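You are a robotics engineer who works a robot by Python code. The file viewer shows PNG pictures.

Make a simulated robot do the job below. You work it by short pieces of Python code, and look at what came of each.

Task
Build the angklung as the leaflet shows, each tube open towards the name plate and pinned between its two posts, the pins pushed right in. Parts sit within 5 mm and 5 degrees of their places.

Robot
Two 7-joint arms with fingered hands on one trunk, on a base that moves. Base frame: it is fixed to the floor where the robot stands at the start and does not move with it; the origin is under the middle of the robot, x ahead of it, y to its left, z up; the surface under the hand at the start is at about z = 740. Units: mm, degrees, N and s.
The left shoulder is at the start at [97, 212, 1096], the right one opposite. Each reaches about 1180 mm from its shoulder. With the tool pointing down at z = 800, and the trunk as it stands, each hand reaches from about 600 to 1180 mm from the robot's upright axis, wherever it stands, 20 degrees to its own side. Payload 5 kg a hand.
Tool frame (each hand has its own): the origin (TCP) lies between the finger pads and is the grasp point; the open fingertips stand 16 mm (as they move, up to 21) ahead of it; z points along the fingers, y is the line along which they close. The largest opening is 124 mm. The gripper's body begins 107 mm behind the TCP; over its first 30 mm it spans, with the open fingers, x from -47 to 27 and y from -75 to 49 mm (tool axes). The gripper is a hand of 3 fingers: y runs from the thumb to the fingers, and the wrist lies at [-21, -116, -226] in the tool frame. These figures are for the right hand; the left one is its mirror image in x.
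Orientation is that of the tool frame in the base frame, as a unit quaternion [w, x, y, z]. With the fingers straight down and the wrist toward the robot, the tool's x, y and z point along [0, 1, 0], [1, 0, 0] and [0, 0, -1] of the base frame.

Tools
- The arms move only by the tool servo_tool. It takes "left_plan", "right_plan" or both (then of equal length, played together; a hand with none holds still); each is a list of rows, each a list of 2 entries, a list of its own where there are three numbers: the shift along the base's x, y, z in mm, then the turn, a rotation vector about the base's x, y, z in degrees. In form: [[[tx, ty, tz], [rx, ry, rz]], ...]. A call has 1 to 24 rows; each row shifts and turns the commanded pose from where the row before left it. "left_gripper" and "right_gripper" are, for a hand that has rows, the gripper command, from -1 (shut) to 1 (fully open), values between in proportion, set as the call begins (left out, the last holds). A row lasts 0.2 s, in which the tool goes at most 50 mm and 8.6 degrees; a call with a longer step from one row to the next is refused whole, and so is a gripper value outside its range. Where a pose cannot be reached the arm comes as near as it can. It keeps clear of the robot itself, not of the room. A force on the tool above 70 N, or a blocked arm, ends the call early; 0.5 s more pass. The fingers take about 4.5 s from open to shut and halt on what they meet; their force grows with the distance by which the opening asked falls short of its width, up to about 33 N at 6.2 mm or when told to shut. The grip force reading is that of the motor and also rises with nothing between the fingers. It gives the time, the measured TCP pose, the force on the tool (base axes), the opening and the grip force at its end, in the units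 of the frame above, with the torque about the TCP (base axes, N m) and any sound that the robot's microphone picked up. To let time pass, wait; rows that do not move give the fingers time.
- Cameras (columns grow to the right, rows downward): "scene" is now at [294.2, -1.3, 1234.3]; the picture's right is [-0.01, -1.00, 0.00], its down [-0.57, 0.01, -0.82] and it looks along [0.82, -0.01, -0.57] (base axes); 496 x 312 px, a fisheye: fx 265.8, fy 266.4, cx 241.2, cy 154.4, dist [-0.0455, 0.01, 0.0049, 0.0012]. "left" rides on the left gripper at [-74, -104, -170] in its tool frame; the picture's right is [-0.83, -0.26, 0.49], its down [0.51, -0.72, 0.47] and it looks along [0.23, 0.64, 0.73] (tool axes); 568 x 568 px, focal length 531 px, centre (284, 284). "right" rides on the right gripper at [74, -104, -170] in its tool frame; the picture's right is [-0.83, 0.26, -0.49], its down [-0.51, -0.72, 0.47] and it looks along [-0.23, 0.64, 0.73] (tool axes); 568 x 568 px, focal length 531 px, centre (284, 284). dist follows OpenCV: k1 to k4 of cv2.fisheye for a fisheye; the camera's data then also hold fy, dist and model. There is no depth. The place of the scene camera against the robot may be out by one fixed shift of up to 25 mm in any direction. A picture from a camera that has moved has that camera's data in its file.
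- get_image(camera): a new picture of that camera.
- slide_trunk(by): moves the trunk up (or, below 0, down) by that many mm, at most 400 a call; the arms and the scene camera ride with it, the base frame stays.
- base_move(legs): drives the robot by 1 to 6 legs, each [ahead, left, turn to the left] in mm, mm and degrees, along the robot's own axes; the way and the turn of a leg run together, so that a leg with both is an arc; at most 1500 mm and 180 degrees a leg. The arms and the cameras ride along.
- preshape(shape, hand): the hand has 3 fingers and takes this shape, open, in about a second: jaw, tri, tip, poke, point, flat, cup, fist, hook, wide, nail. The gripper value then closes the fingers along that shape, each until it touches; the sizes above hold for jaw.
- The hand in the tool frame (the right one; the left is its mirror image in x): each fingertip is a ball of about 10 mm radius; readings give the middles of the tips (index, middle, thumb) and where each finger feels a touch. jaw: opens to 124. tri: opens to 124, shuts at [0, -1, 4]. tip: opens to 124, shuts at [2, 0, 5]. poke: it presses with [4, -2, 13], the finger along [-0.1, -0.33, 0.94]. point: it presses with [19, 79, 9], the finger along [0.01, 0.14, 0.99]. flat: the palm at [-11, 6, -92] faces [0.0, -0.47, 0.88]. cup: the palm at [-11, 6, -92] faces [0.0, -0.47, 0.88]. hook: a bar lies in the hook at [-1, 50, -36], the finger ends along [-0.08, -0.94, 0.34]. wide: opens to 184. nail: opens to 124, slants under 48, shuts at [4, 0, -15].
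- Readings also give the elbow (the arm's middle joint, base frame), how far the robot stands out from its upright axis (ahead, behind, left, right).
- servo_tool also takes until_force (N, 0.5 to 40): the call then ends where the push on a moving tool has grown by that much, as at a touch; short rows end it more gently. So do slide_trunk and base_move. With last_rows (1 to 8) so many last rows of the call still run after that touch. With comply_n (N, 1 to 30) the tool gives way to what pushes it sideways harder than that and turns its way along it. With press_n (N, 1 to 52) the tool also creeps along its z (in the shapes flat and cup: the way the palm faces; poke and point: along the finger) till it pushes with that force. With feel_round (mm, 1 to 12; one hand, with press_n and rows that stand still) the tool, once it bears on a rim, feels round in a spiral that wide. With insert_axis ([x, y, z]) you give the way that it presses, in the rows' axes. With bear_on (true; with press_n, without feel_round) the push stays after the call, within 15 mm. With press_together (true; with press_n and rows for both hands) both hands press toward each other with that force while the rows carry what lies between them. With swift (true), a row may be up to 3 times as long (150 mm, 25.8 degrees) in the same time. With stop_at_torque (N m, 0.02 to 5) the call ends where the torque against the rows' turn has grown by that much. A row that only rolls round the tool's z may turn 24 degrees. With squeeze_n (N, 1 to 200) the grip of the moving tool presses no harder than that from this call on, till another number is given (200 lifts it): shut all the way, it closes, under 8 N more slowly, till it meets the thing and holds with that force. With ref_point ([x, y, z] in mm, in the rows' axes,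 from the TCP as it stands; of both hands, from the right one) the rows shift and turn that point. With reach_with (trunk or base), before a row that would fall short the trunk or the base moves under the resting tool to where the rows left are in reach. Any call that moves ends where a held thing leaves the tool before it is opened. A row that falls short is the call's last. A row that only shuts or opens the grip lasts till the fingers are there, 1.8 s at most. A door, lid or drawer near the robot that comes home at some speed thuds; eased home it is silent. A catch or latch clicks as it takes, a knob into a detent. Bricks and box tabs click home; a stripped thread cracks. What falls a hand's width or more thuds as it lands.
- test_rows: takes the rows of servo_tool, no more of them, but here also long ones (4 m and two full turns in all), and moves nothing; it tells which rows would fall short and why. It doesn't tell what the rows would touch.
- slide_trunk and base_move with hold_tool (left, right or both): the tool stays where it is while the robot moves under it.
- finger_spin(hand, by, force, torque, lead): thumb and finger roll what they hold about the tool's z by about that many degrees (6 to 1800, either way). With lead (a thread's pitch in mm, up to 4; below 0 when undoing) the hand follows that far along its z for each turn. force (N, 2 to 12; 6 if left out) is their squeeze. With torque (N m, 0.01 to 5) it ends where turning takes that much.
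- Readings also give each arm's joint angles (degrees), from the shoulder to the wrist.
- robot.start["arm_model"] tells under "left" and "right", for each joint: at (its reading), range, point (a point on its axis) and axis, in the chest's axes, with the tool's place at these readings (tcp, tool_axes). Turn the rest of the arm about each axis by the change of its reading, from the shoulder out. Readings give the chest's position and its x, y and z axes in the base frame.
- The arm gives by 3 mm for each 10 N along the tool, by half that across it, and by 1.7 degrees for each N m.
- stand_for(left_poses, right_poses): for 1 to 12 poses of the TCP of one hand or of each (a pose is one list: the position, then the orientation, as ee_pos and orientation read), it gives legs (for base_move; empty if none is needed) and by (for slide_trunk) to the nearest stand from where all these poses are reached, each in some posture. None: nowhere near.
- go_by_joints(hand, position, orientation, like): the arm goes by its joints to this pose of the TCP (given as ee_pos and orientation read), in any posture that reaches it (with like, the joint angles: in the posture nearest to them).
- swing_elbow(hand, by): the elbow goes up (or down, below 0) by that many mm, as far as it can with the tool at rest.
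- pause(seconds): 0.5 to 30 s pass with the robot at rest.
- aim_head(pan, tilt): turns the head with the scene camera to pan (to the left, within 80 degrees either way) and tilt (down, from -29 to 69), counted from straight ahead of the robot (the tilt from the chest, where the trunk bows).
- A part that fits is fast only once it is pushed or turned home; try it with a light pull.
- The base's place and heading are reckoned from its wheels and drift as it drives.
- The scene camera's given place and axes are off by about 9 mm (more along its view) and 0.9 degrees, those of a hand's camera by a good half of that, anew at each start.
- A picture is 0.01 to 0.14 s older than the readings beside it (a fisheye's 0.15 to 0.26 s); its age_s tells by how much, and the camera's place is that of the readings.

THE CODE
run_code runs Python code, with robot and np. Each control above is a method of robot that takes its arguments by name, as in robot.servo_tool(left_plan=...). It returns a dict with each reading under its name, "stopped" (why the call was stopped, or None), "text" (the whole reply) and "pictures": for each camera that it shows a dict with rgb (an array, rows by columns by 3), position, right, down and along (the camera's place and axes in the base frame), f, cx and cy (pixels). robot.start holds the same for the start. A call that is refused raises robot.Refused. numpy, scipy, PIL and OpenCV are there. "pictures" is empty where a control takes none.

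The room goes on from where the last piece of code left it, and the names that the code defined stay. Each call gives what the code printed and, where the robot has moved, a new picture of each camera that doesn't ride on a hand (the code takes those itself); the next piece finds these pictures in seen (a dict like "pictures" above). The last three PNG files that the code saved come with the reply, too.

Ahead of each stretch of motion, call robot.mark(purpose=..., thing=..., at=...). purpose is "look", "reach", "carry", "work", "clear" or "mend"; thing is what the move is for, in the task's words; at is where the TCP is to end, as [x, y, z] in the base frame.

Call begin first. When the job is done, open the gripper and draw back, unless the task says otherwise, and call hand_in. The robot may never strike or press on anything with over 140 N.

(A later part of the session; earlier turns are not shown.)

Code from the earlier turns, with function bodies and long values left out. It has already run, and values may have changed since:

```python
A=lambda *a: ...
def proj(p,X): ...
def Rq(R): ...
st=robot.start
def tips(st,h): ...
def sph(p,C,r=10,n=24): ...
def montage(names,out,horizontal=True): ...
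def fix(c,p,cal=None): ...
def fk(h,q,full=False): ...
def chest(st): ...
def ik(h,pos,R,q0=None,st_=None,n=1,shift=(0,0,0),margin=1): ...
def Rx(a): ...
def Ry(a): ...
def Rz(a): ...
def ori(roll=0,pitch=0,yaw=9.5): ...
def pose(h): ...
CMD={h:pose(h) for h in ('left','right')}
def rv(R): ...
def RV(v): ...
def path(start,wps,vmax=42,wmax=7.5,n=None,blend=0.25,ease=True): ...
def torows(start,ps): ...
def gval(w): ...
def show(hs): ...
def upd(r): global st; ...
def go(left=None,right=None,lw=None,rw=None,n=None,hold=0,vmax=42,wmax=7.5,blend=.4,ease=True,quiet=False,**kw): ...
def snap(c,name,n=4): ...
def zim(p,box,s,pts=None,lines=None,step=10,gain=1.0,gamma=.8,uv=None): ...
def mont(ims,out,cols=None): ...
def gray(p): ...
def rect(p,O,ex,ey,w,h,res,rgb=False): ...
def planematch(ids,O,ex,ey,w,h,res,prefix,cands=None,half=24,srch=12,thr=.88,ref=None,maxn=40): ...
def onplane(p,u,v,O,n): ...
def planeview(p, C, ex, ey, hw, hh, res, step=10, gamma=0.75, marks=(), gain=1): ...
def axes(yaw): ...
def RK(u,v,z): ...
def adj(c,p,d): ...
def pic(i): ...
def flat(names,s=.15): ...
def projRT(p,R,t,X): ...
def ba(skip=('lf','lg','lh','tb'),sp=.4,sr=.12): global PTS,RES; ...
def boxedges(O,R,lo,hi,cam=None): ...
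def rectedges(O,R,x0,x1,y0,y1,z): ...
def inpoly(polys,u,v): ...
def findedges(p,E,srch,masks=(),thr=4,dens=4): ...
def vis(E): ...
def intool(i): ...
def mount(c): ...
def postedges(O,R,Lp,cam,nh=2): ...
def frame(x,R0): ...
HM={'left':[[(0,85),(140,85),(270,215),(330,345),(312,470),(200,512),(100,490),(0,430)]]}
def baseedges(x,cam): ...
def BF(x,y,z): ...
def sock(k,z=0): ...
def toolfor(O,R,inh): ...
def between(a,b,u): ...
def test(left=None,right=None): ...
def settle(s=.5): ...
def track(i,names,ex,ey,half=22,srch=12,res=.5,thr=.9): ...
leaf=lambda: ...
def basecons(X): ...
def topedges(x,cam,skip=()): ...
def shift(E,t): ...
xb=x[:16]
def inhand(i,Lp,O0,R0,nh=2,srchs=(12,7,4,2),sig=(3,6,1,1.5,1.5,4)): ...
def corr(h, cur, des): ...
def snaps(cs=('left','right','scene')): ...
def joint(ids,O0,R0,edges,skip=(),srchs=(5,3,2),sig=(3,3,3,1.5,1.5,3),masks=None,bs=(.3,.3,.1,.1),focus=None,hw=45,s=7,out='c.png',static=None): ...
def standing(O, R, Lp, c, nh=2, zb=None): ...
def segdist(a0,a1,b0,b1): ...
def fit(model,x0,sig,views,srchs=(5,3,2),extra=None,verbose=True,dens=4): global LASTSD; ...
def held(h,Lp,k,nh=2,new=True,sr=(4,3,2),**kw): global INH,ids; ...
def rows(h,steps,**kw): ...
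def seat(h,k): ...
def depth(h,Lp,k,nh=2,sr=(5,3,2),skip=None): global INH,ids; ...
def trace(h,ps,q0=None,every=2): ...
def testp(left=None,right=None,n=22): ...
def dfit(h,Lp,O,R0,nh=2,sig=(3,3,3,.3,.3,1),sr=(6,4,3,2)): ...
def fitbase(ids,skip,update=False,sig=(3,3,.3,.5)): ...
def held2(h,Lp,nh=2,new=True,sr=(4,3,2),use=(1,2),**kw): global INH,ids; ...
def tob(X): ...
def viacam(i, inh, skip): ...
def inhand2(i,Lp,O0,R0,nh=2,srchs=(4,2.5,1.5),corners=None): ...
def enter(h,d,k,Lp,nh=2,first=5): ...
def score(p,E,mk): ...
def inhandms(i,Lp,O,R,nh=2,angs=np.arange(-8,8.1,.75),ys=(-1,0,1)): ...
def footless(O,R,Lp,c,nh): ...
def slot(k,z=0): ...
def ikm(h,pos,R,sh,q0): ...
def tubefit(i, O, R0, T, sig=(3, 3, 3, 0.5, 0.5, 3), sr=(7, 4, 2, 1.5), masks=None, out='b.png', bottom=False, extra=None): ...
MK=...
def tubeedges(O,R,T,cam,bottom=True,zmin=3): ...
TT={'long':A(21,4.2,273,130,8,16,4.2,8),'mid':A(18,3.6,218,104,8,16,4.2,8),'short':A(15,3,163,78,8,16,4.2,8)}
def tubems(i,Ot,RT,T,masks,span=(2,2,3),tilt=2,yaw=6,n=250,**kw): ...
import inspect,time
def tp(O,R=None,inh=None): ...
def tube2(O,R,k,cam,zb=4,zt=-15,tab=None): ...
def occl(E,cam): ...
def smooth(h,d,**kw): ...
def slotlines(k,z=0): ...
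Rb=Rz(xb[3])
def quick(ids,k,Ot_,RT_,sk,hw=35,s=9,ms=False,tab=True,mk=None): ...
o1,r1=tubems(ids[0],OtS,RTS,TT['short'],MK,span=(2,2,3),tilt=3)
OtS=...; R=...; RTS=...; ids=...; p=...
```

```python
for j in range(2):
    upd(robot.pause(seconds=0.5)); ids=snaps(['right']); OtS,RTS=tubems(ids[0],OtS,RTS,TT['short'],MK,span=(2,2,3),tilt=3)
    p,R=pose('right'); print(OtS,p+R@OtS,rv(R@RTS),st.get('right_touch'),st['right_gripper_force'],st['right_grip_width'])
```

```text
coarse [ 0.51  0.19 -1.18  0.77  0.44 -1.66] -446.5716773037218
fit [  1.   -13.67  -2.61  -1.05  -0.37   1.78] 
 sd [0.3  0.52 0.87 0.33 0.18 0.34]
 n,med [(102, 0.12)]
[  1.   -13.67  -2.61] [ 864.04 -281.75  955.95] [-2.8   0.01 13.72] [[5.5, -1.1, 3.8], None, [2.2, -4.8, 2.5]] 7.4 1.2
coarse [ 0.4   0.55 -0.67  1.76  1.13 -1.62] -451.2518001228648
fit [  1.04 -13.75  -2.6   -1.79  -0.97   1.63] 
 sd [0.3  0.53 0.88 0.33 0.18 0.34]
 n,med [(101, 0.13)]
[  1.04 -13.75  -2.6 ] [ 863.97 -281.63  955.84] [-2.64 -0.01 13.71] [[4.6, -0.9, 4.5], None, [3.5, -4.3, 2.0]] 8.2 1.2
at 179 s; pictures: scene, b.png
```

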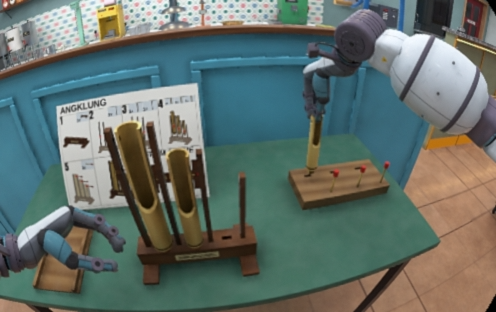

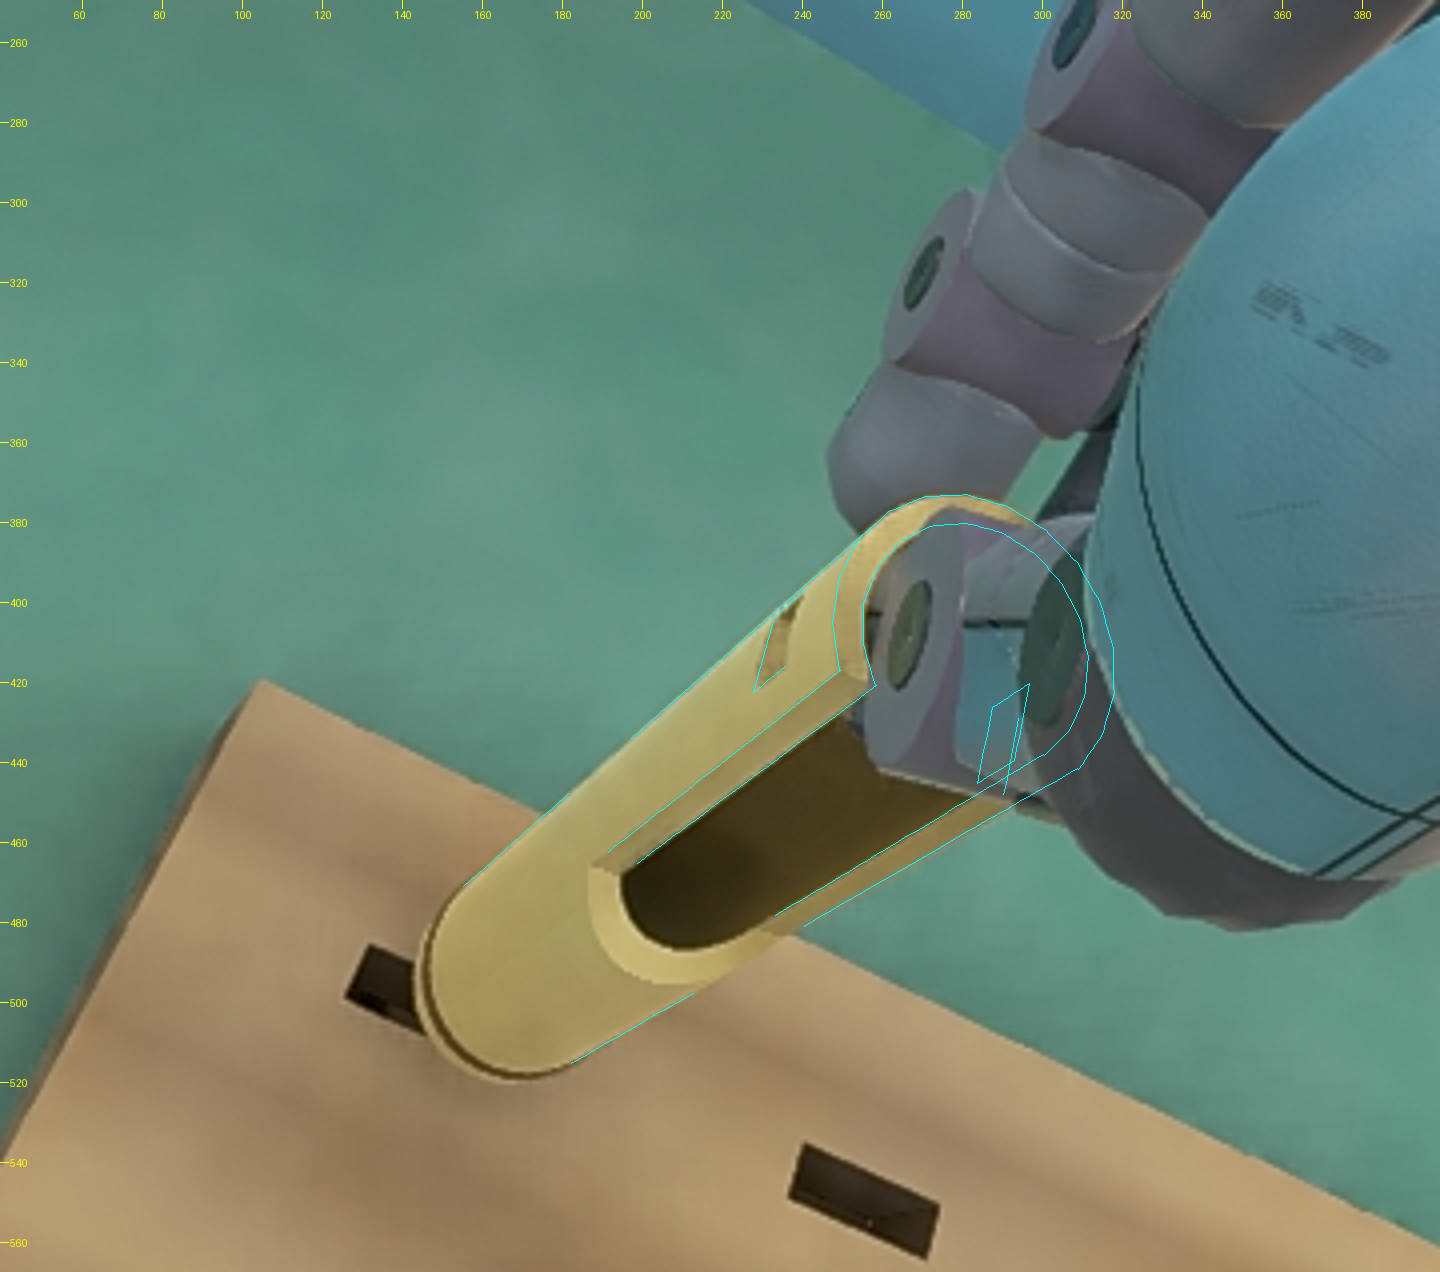

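```python
inhL=(OtS-RTS[:,2]*160,RTS); Rnow=CMD['right'][1]@RTS
W=[tp(A(850,-262,822),Rnow),tp(BF(85,-66,33)),tp(BF(0,-66,25))]
testp(None,W)
r=go(right=W,n=16,hold=1)
ids=snaps(); print(ids)
OtS,RTS,Om,Rm=quick(ids,'short',OtS,RTS,['t1','t2','t3'],ms=True)
pL=pic(ids[0]); zim(pL,(370,315,430,360),14,lines=slotlines(3),gain=1.5).save('a.png')
```

```text
every row is in reach
right fingertips at the last pose, as now bent (base frame): [[658.0, -58.0, 972.0], [660.0, -80.0, 972.0], [642.0, -67.0, 972.0]]
t 182.9 stopped None chest [71.2, -94.1, 1108.5] base [-9.3, -88.9, -0.1]
right [653.  -67.1 973. ] dpos [ 0.22 -0.02 -3.83] drot [ 0.13 -0.    0.18] F [0.4, -0.1, 1.0] M [0.0, -0.06, -0.03] w 1.4 gf 7.6
  tips [[9.1, 5.0, 4.5], [-15.7, 4.7, 2.8], [-0.8, -12.2, 2.6]] q [121.8, 32.9, -72.4, 122.9, -121.2, 96.1, -101.7] elb [507.0, -537.0, 1082.4]
   right_touch [[5.6, -1.6, 3.7], None, [2.5, -6.0, 2.3]]
   right joints allow a turn about the tool's z of [290.0, -60.0]
['L88', 'R88', 'S88']
coarse [-0.38  0.96  0.84  1.73 -0.61 -2.14] -421.7533659119722
fit [  0.32 -13.54  -1.94  -1.17  -0.29   0.38] 
 sd [0.35 0.62 0.98 0.38 0.2  0.37]
 n,med [(93, 0.17)]
kin [ -1.05 -68.98  20.49] [-0.77  0.52  1.94]
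 n,med [(159, 0.2), (133, 0.2), (96, 0.23)]
in base frame [  1.68 -71.32  19.78] rot [-1.37 -0.36  2.02] view shifts [ 0.51 -1.54  0.51 -0.34 -0.18 -0.02 -0.37 -0.45 -0.16]
tab [  1.8  -71.75   1.78] top [  0.59 -67.52 179.73]
at 183 s; pictures: scene, b.png, c.png, a.png
```

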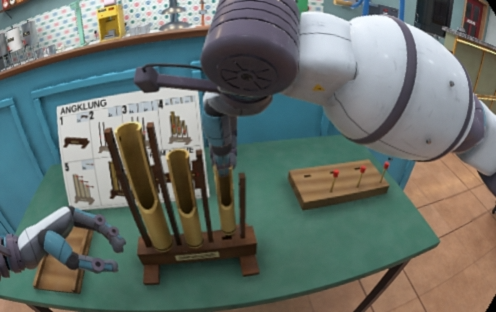

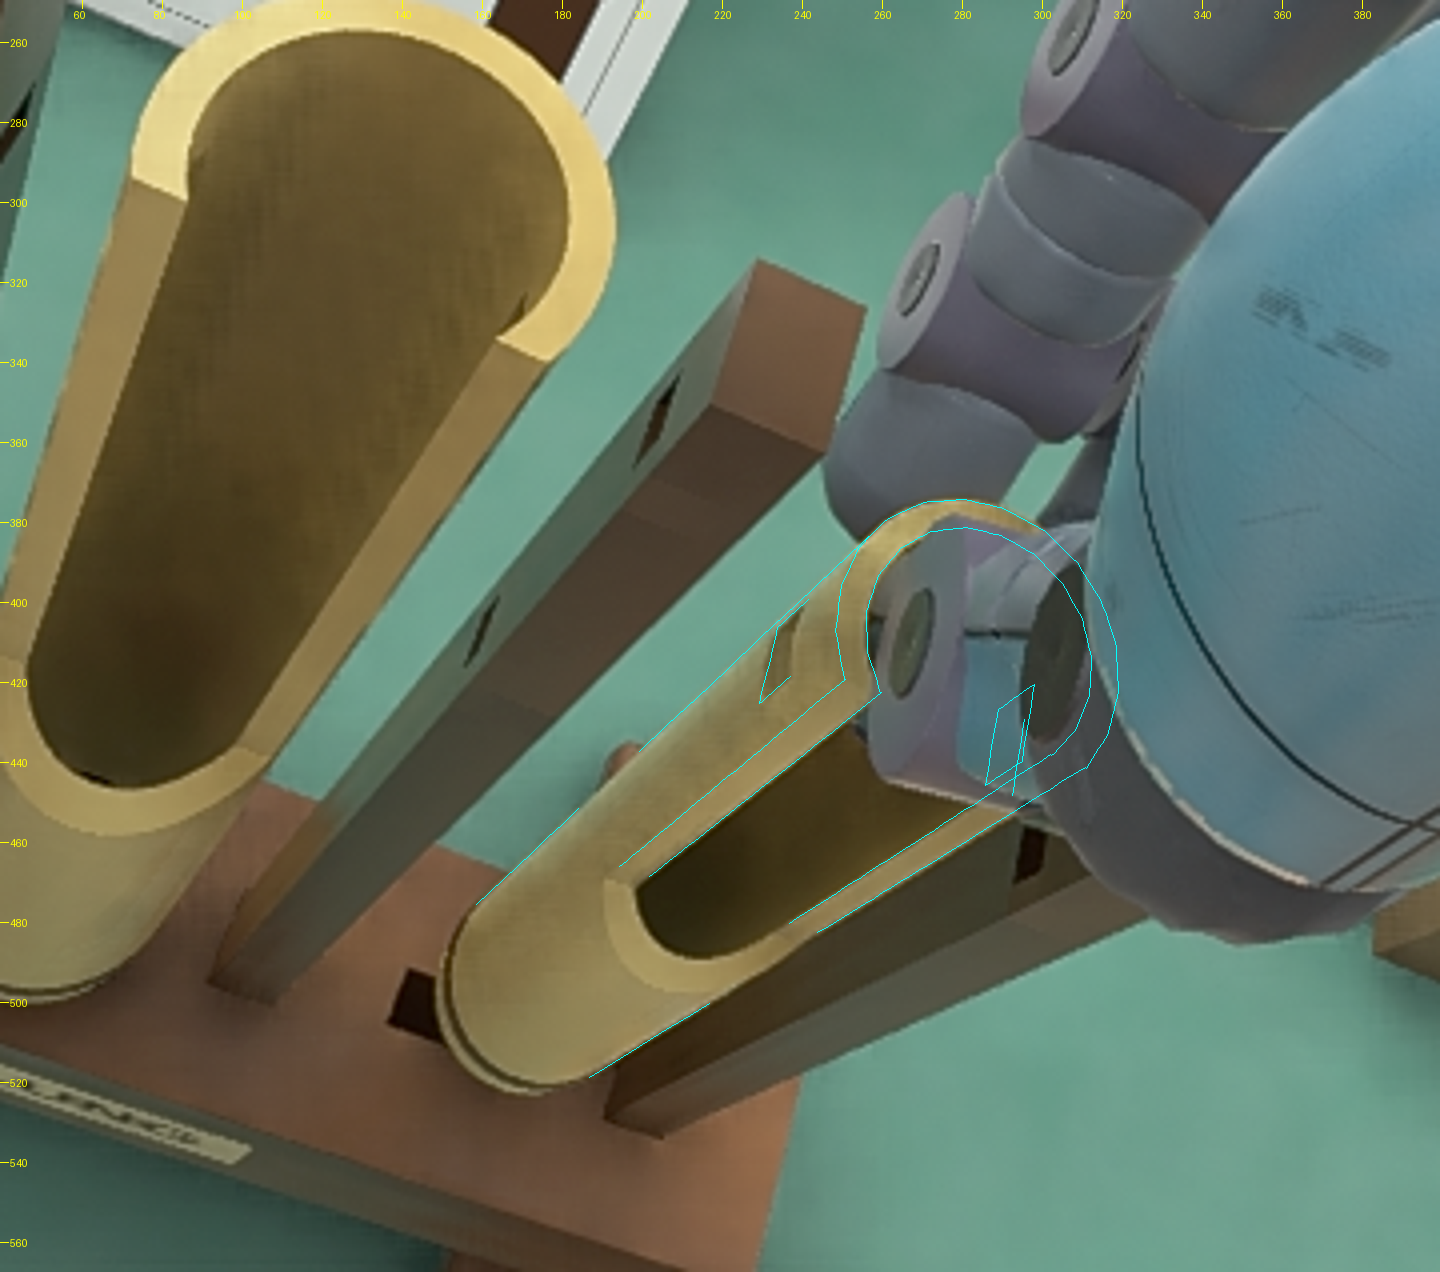

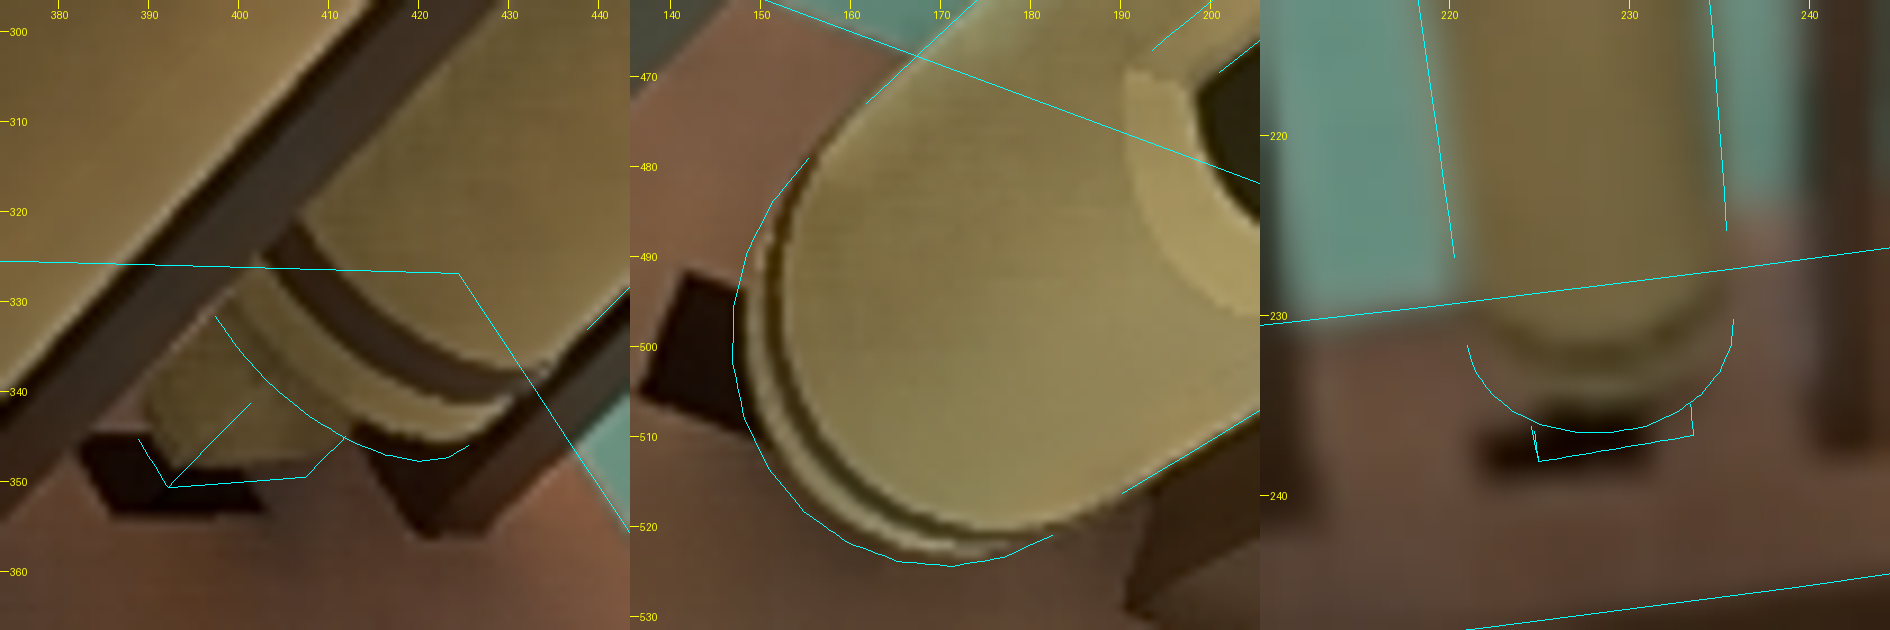

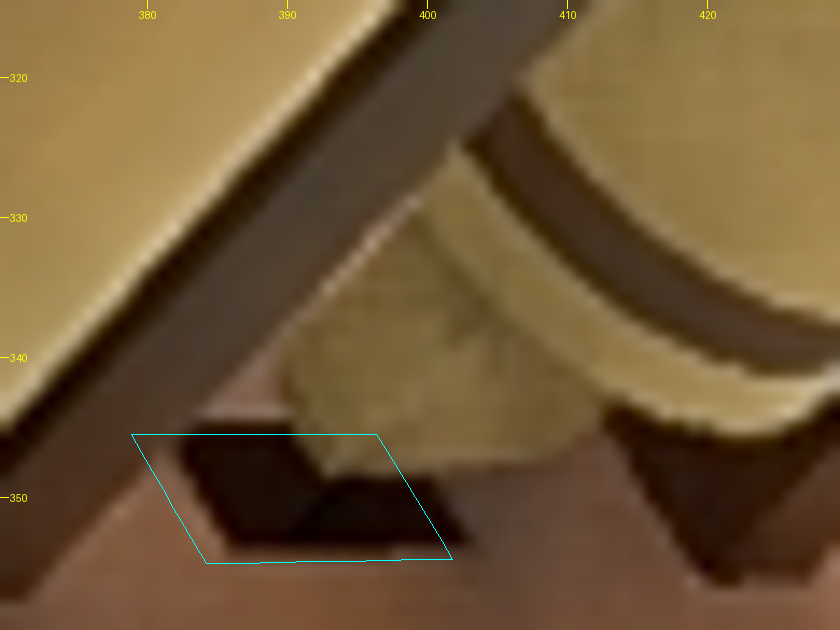

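```python
upd(robot.pause(seconds=0.5)); ids=snaps(); show(['right'])
def tabedges(O,R,k,cam):
    tx,ty={'long':(3.9,12.6),'mid':(3.9,11.3),'short':(3.9,9.4)}[k]; c=1.1
    S=[((-tx+c,ty-c,-18),(-tx+c,-ty+c,-18)),((-tx+c,ty-c,-18),(tx-c,ty-c,-18)),((tx,ty,-15),(tx,ty,-6))]
    return [(R@A(*a)+O,R@A(*b)+O,True) for a,b in S]
def ringedges(O,R,k,cam,zs=(0,)):
    r=TT[k][0]; c=R.T@(cam-O); a0=np.arctan2(c[1],-c[0]); da=np.arccos(min(r/np.hypot(c[0],c[1]),1))*.85; b=np.linspace(a0-da,a0+da,13)
    P_=lambda a,z:R@A(-r*np.cos(a),r*np.sin(a),z)+O
    return [(P_(u,z),P_(v,z),True) for z in zs for u,v in zip(b[:-1],b[1:])]
mont([zim(pic(ids[0]),(370,315,430,360),14,lines=slotlines(3),gain=1.5),zim(pic(ids[1]),(130,480,190,525),14,lines=slotlines(3),gain=1.5)],'a.png',2)
t=xb[15]
for i in ids[:2]: print([proj(pic(i),BF(x,-66+y,0)).round(1) for x,y in ((-4.4,t),(-4.4,-t),(4.4,t))])
```

```text
t 183.4 stopped None chest [71.2, -94.1, 1108.4] base [-9.3, -88.9, -0.1]
right [653.4 -67.1 973.1] dpos [ 0.62 -0.02 -3.73] drot [0.12 0.16 0.18] F [-0.4, -0.1, 0.2] M [-0.01, -0.01, 0.03] w 1.4 gf 7.7
  tips [[9.1, 5.0, 4.5], [-15.7, 4.7, 2.8], [-0.8, -12.2, 2.6]] q [121.9, 32.8, -72.4, 122.8, -121.0, 96.1, -101.8] elb [507.0, -537.0, 1082.4]
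   left_mean force [-0.05, -0.18, -0.4]
   right_mean force [-0.01, 0.04, -0.3]
   right_touch [[5.9, -1.0, 4.4], None, [1.6, -6.4, 2.0]]
[array([384.3, 354.8]), array([401.9, 354.5]), array([378.9, 345.6])]
[array([135.5, 505.7]), array([165.4, 516.1]), array([140.7, 491.6])]
at 183 s; pictures: scene, a.png
```

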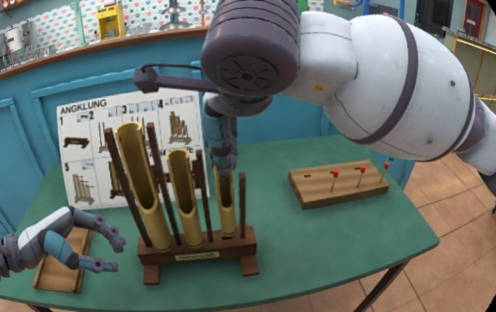

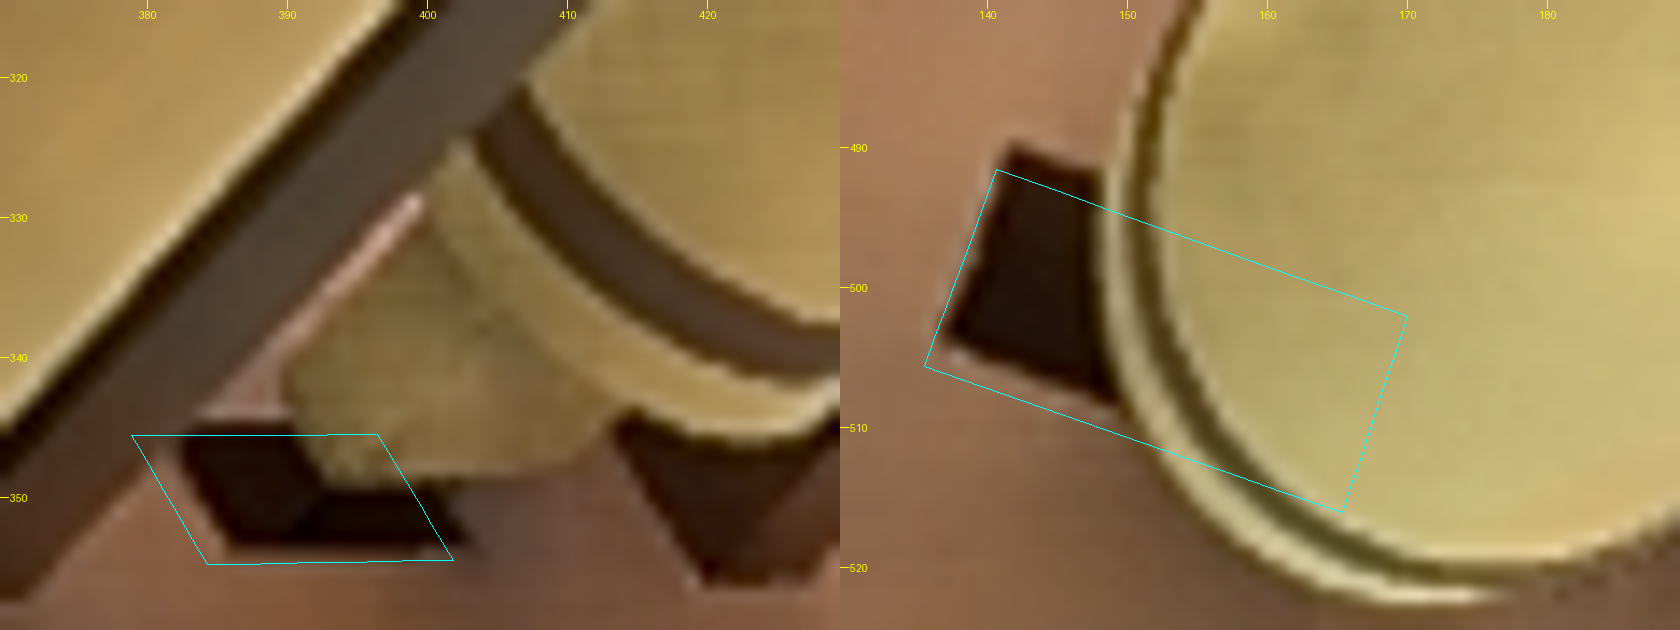

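```python
def off(p,du,dv): q=dict(p); q['cx']=p['cx']+du; q['cy']=p['cy']+dv; return q
def tabfit(ids,offs,O0,R0,k,box=((370,315,430,360),(130,480,190,525))):
    V=[(off(pic(ids[0]),*offs[0]),HM['left'],.5),(off(pic(ids[1]),*offs[1]),MK,.7)]
    def mod(x,i,p):
        O,R=frame(x,R0); c=p['position']; E=ringedges(O,R,k,c)
        return occl(E+(tabedges(O,R,k,c) if i==0 else tubeedges(O,R,TT[k],c,False,16)),c)
    x=fit(mod,[*O0,0,0,0],(3,3,2,1,1,2),V,(2,1.5,1.2),verbose=False); O,R=frame(x,R0)
    print('foot',tob(O),'rot',rv(Rb.T@R),'tab',tob(O-R[:,2]*18),LASTSD)
    mont([zim(V[i][0],box[i],14,lines=vis(mod(x,i,V[i][0]))+slotlines(3),gain=1.5) for i in (0,1)],'a.png',2)
    return O,R
Om,Rm=tabfit(ids,[(1.4,-1.2),(1,-1.9)],BF(0,-70,22.3),Rb@RV(A(-1,.2,2)),'short')
```

```text
n,med [(8, 0.31), (99, 0.24)]
foot [  0.98 -71.47  22.48] rot [-1.27 -0.03  1.73] tab [  1.   -71.86   4.48] [0.18 0.15 0.27 0.06 0.07 0.34]
at 183 s; pictures: a.png
```

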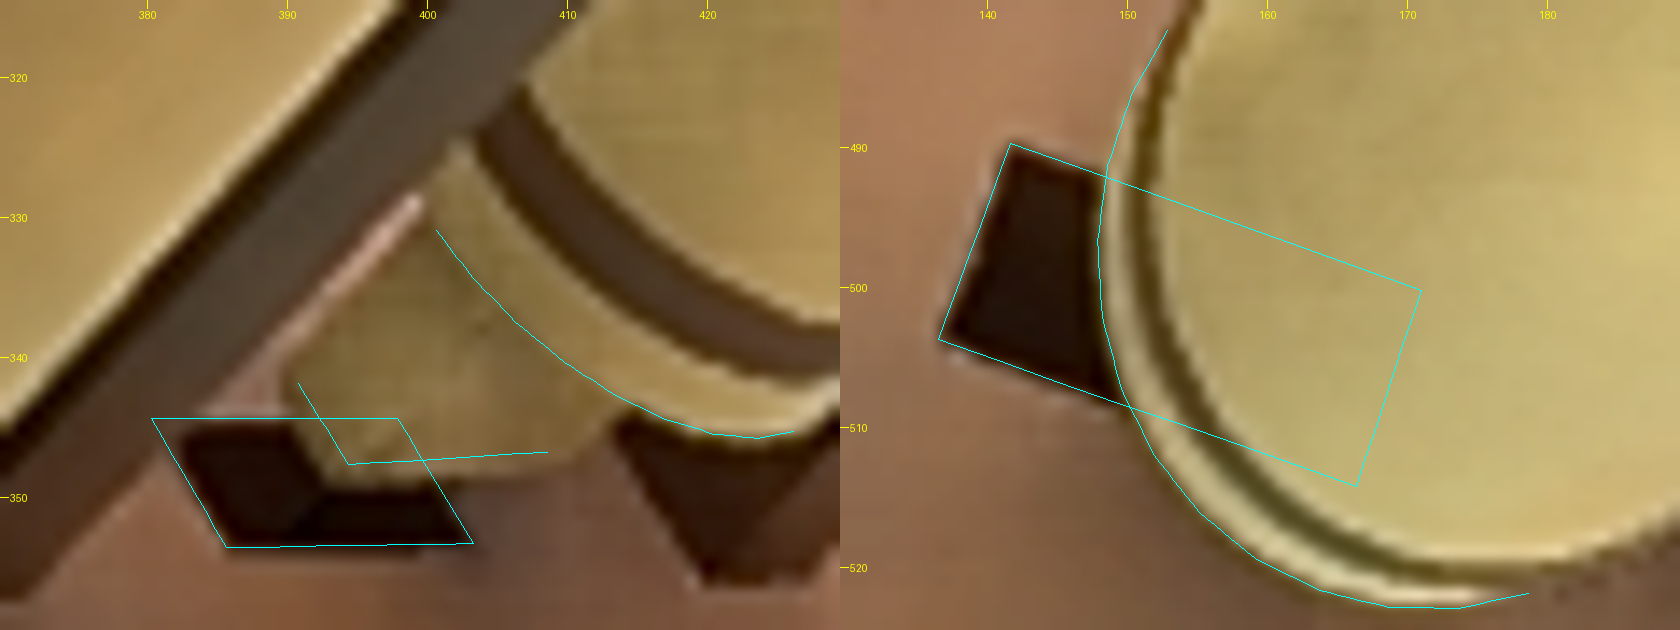

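```python
def tabedges(O,R,k,cam):
    tx,ty={'long':(3.9,12.6),'mid':(3.9,11.3),'short':(3.9,9.4)}[k]; c=1.1; z=-19.3
    S=[((-tx+c,ty-c,z),(-tx+c,-ty+c,z)),((-tx+c,ty-c,z),(tx-c,ty-c,z)),((tx,ty,-15),(tx,ty,-6))]
    return [(R@A(*a)+O,R@A(*b)+O,True) for a,b in S]
t=corr('right',(BF(.9,-71.3,22),Rm),(BF(0,-66,21.7),Rb))
r=go(right=[t],n=5,vmax=2,wmax=.5,hold=1)
ids=snaps(); print(ids)
mont([zim(pic(ids[0]),(370,315,430,360),14,lines=slotlines(3),gain=1.5),zim(pic(ids[1]),(130,480,190,525),14,lines=slotlines(3),gain=1.5)],'b.png',2)
Om,Rm=tabfit(ids,[(1.4,-1.2),(0,0)],BF(0,-66,22),Rb,'short')
```

```text
t 184.7 stopped None chest [71.2, -94.0, 1108.4] base [-9.3, -88.9, -0.1]
right [651.3 -65.9 973.2] dpos [-0.47 -0.09 -3.36] drot [-0.23 -0.08  0.29] F [-0.5, 0.0, 0.1] M [-0.01, -0.03, -0.05] w 0.0 gf 8.1
  tips [[9.5, 5.9, 4.0], [-15.7, 4.7, 2.8], [0.2, -11.0, 3.0]] q [121.7, 32.6, -72.2, 123.2, -121.3, 96.8, -99.5] elb [506.8, -535.0, 1080.7]
   right_touch [[6.2, -1.5, 3.9], None, [3.5, -4.6, 2.8]]
   right joints allow a turn about the tool's z of [290.0, -60.0]
['L90', 'R90', 'S90']
 n,med [(7, 0.44), (52, 0.55)]
foot [  0.8  -65.24  22.25] rot [ 0.31 -0.32  1.34] tab [  0.89 -65.14   4.25] [0.24 0.21 0.34 0.09 0.09 1.07]
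at 185 s; pictures: scene, b.png, a.png
```

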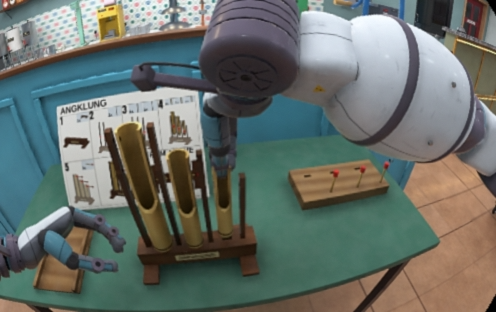

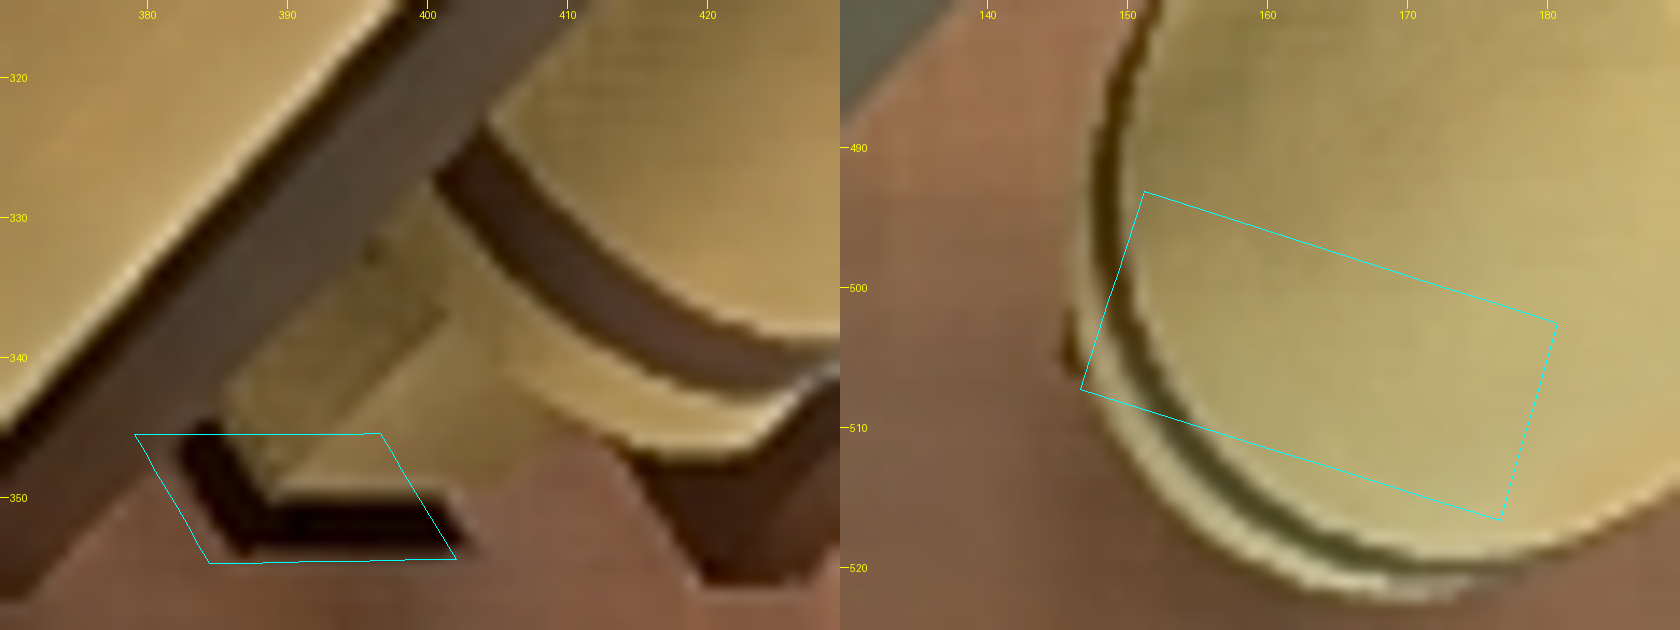

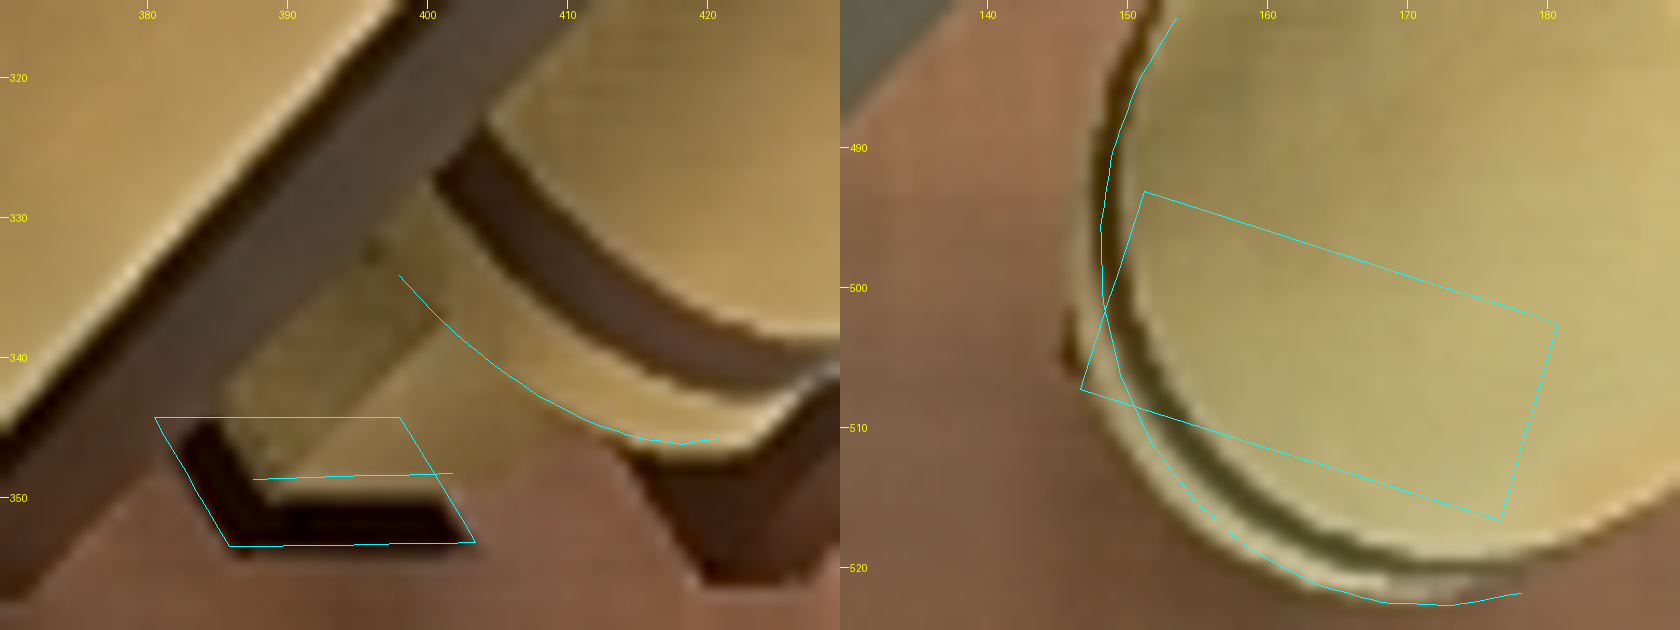

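```python
z0=pose('right')[0][2]
r=rows('right',[(0,0,-1)]*7+[(0,0,-2)]*5+[(0,0,-1.2)]*9,until_force=2.8)
print('went',z0-pose('right')[0][2])
ids=snaps(); print(ids); p,R=pose('right')
OtS,RTS,Om,Rm=quick(ids,'short',OtS,R.T@Rb,['t1','t2','t3'],ms=True)
```

```text
t 189.3 stopped stopped in row 20 (right hand): the force on the tool changed by as much as was asked; the commanded pose now lies on the row's line, as far along as the tool got chest [71.1, -94.1, 1108.4] base [-9.3, -88.9, -0.1]
right [651.7 -66.8 951.2] dpos [-0.07 -0.99  2.44] drot [-0.23 -0.08  0.29] F [0.1, 0.8, -0.6] M [0.01, -0.02, 0.0] w 0.0 gf 7.5
  tips [[8.2, 4.8, 4.2], [-14.7, 4.0, 3.8], [-0.2, -12.5, 2.4]] q [120.1, 32.8, -73.5, 123.7, -123.5, 95.8, -99.0] elb [508.5, -537.7, 1065.2]
   right_touch [[5.5, -1.3, 4.8], [-8.6, -0.3, 4.0], [2.3, -4.2, 3.6]]
   right joints allow a turn about the tool's z of [300.0, -60.0]
   stopped in row 20 (right hand) the force on the tool changed by as much as was asked; the commanded pose now lies on the row's line, as far along as the tool got
went 22.0
['L91', 'R91', 'S91']
coarse [ 0.38  0.07  1.61  0.76 -0.34  0.42] -396.41448962019547
fit [  0.56 -14.11  -1.82  -0.59   0.07  -0.09] 
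 sd [0.35 0.61 0.98 0.37 0.2  0.37]
 n,med [(96, 0.22)]
kin [ -1.98 -66.32  -1.41] [-0.25  0.22 -0.32]
 n,med [(183, 0.17), (139, 0.16), (90, 0.22)]
in base frame [ -1.22 -65.21  -2.94] rot [-0.29  0.03 -0.35] view shifts [ 0.23 -1.1   0.62  0.11 -0.61  0.66 -0.37 -0.42 -0.24]
tab [ -1.23 -65.3  -20.94] top [ -1.14 -64.41 157.05]
at 189 s; pictures: scene, b.png, c.png
```

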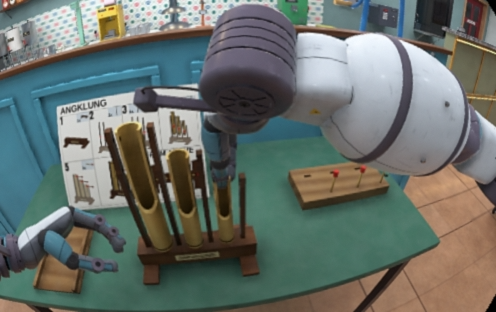

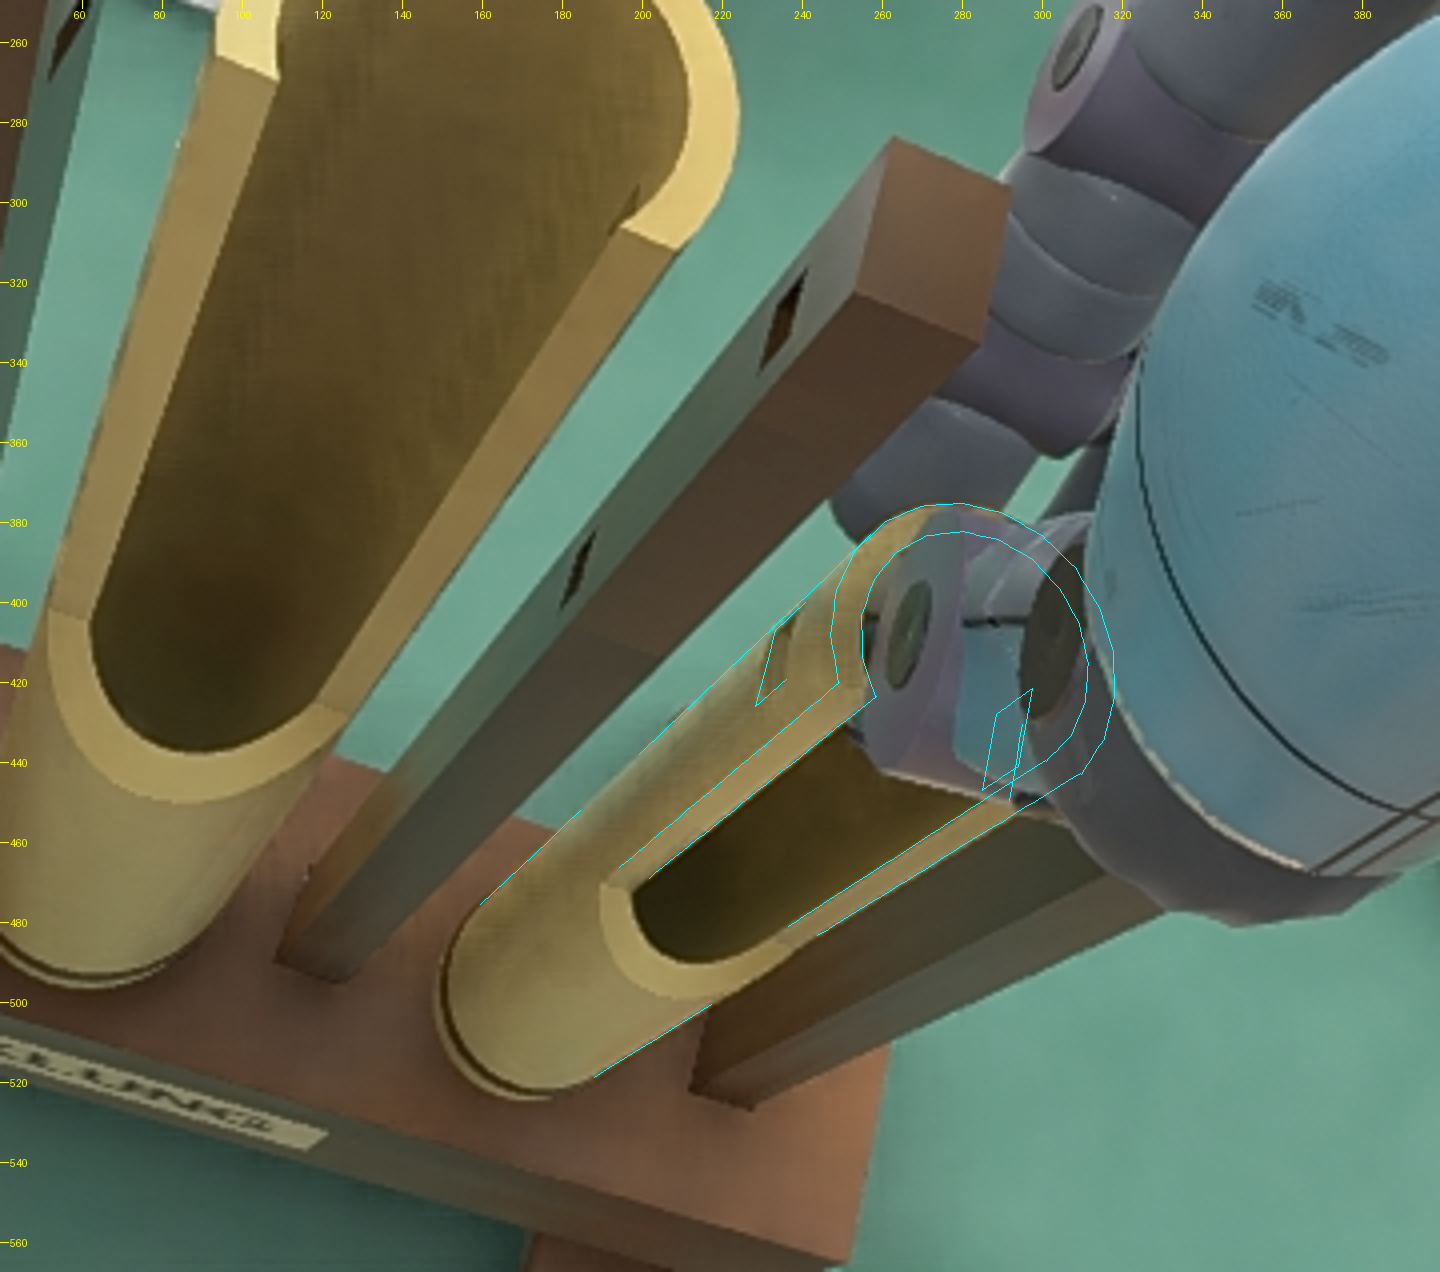

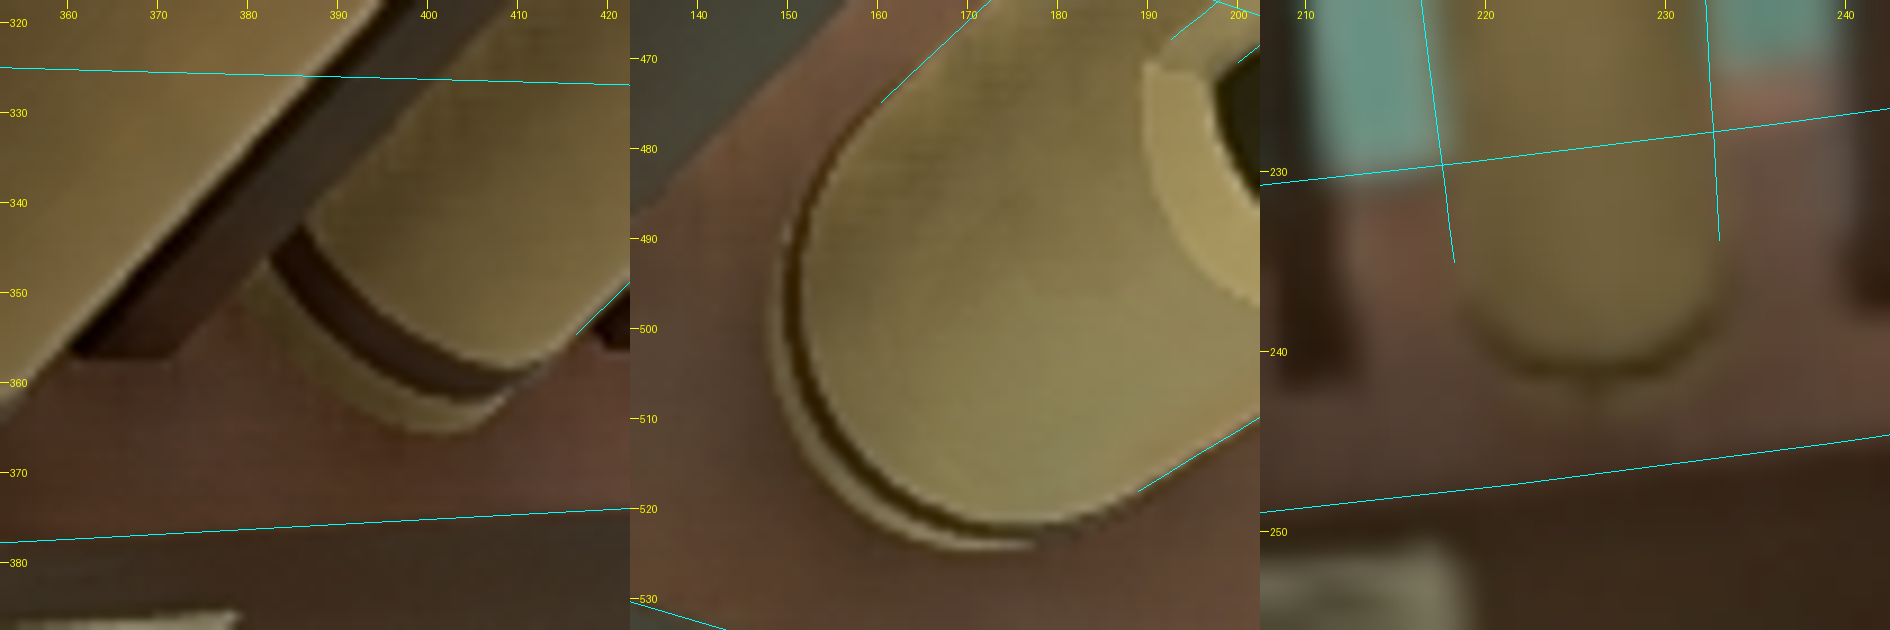

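```python
p,R=CMD['right']
robot.mark(purpose='clear',thing='short tube',at=(p+A(4,0,45)).round(0).tolist())
r=rows('right',[R@A(0,1.4,-.3)]*3+[(0,0,0)],right_gripper=gval(12))
assert st['right_grip_width']>8
r=rows('right',[(0,0,3),(0,0,6),(0,0,11),(0,0,13),(0,0,11)])
ids=snaps(); print(ids)
mont([zim(pic(i),(0,0,pic(i)['rgb'].shape[1],pic(i)['rgb'].shape[0]),1,step=50) for i in ids],'a.png',3)
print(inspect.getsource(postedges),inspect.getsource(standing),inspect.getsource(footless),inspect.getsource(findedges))
```

```text
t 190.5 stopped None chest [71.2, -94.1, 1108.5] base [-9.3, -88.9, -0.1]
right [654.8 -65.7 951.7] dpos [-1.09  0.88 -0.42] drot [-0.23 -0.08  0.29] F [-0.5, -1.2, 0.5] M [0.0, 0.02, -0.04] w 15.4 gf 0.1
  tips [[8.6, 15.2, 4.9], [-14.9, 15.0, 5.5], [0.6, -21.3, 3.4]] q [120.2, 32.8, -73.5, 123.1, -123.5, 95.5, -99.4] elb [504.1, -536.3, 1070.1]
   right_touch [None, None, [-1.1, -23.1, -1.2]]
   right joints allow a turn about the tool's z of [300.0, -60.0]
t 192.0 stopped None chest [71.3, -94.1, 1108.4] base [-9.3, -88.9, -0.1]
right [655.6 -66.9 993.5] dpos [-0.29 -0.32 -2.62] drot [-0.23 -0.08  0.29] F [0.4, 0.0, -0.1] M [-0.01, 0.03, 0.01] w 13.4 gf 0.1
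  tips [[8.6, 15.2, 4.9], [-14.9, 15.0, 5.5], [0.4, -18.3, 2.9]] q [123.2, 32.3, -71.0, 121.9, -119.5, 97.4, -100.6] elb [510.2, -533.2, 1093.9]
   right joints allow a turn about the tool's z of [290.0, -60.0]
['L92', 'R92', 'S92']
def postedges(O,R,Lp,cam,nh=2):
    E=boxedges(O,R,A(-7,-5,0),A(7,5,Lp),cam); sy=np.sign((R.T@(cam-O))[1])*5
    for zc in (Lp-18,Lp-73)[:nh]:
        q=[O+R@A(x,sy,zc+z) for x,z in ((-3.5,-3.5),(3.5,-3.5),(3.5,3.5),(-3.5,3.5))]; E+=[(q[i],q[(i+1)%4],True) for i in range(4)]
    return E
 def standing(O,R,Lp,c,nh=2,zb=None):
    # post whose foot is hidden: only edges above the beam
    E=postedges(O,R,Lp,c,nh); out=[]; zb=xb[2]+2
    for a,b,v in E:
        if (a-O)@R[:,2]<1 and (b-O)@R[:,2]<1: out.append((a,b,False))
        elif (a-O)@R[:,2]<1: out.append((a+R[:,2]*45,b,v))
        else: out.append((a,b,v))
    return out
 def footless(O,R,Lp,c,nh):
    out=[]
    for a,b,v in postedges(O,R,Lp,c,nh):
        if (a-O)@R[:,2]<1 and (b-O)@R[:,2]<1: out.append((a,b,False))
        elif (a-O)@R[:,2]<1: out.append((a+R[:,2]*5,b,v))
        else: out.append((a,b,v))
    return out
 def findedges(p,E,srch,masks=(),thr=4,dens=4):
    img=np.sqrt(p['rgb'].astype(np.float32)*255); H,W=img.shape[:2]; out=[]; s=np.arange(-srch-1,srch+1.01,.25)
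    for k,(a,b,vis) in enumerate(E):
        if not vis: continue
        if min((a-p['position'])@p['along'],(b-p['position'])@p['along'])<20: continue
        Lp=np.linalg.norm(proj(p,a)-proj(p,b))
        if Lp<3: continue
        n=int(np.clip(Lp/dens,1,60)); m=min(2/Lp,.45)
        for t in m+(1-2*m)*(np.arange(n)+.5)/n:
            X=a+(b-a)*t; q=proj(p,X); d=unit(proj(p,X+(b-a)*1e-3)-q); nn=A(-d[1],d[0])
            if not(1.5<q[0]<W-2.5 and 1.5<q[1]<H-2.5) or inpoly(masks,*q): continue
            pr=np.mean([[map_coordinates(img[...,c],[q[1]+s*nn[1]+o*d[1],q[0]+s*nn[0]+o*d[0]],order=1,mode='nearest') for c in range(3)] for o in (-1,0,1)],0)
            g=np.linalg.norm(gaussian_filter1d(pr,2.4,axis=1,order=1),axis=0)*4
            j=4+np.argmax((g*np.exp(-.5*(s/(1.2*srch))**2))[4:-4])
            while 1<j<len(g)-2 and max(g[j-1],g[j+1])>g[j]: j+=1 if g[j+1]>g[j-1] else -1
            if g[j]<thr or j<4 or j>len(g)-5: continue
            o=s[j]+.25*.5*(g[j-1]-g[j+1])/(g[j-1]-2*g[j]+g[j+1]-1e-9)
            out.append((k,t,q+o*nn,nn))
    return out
at 192 s; pictures: scene, a.png
```

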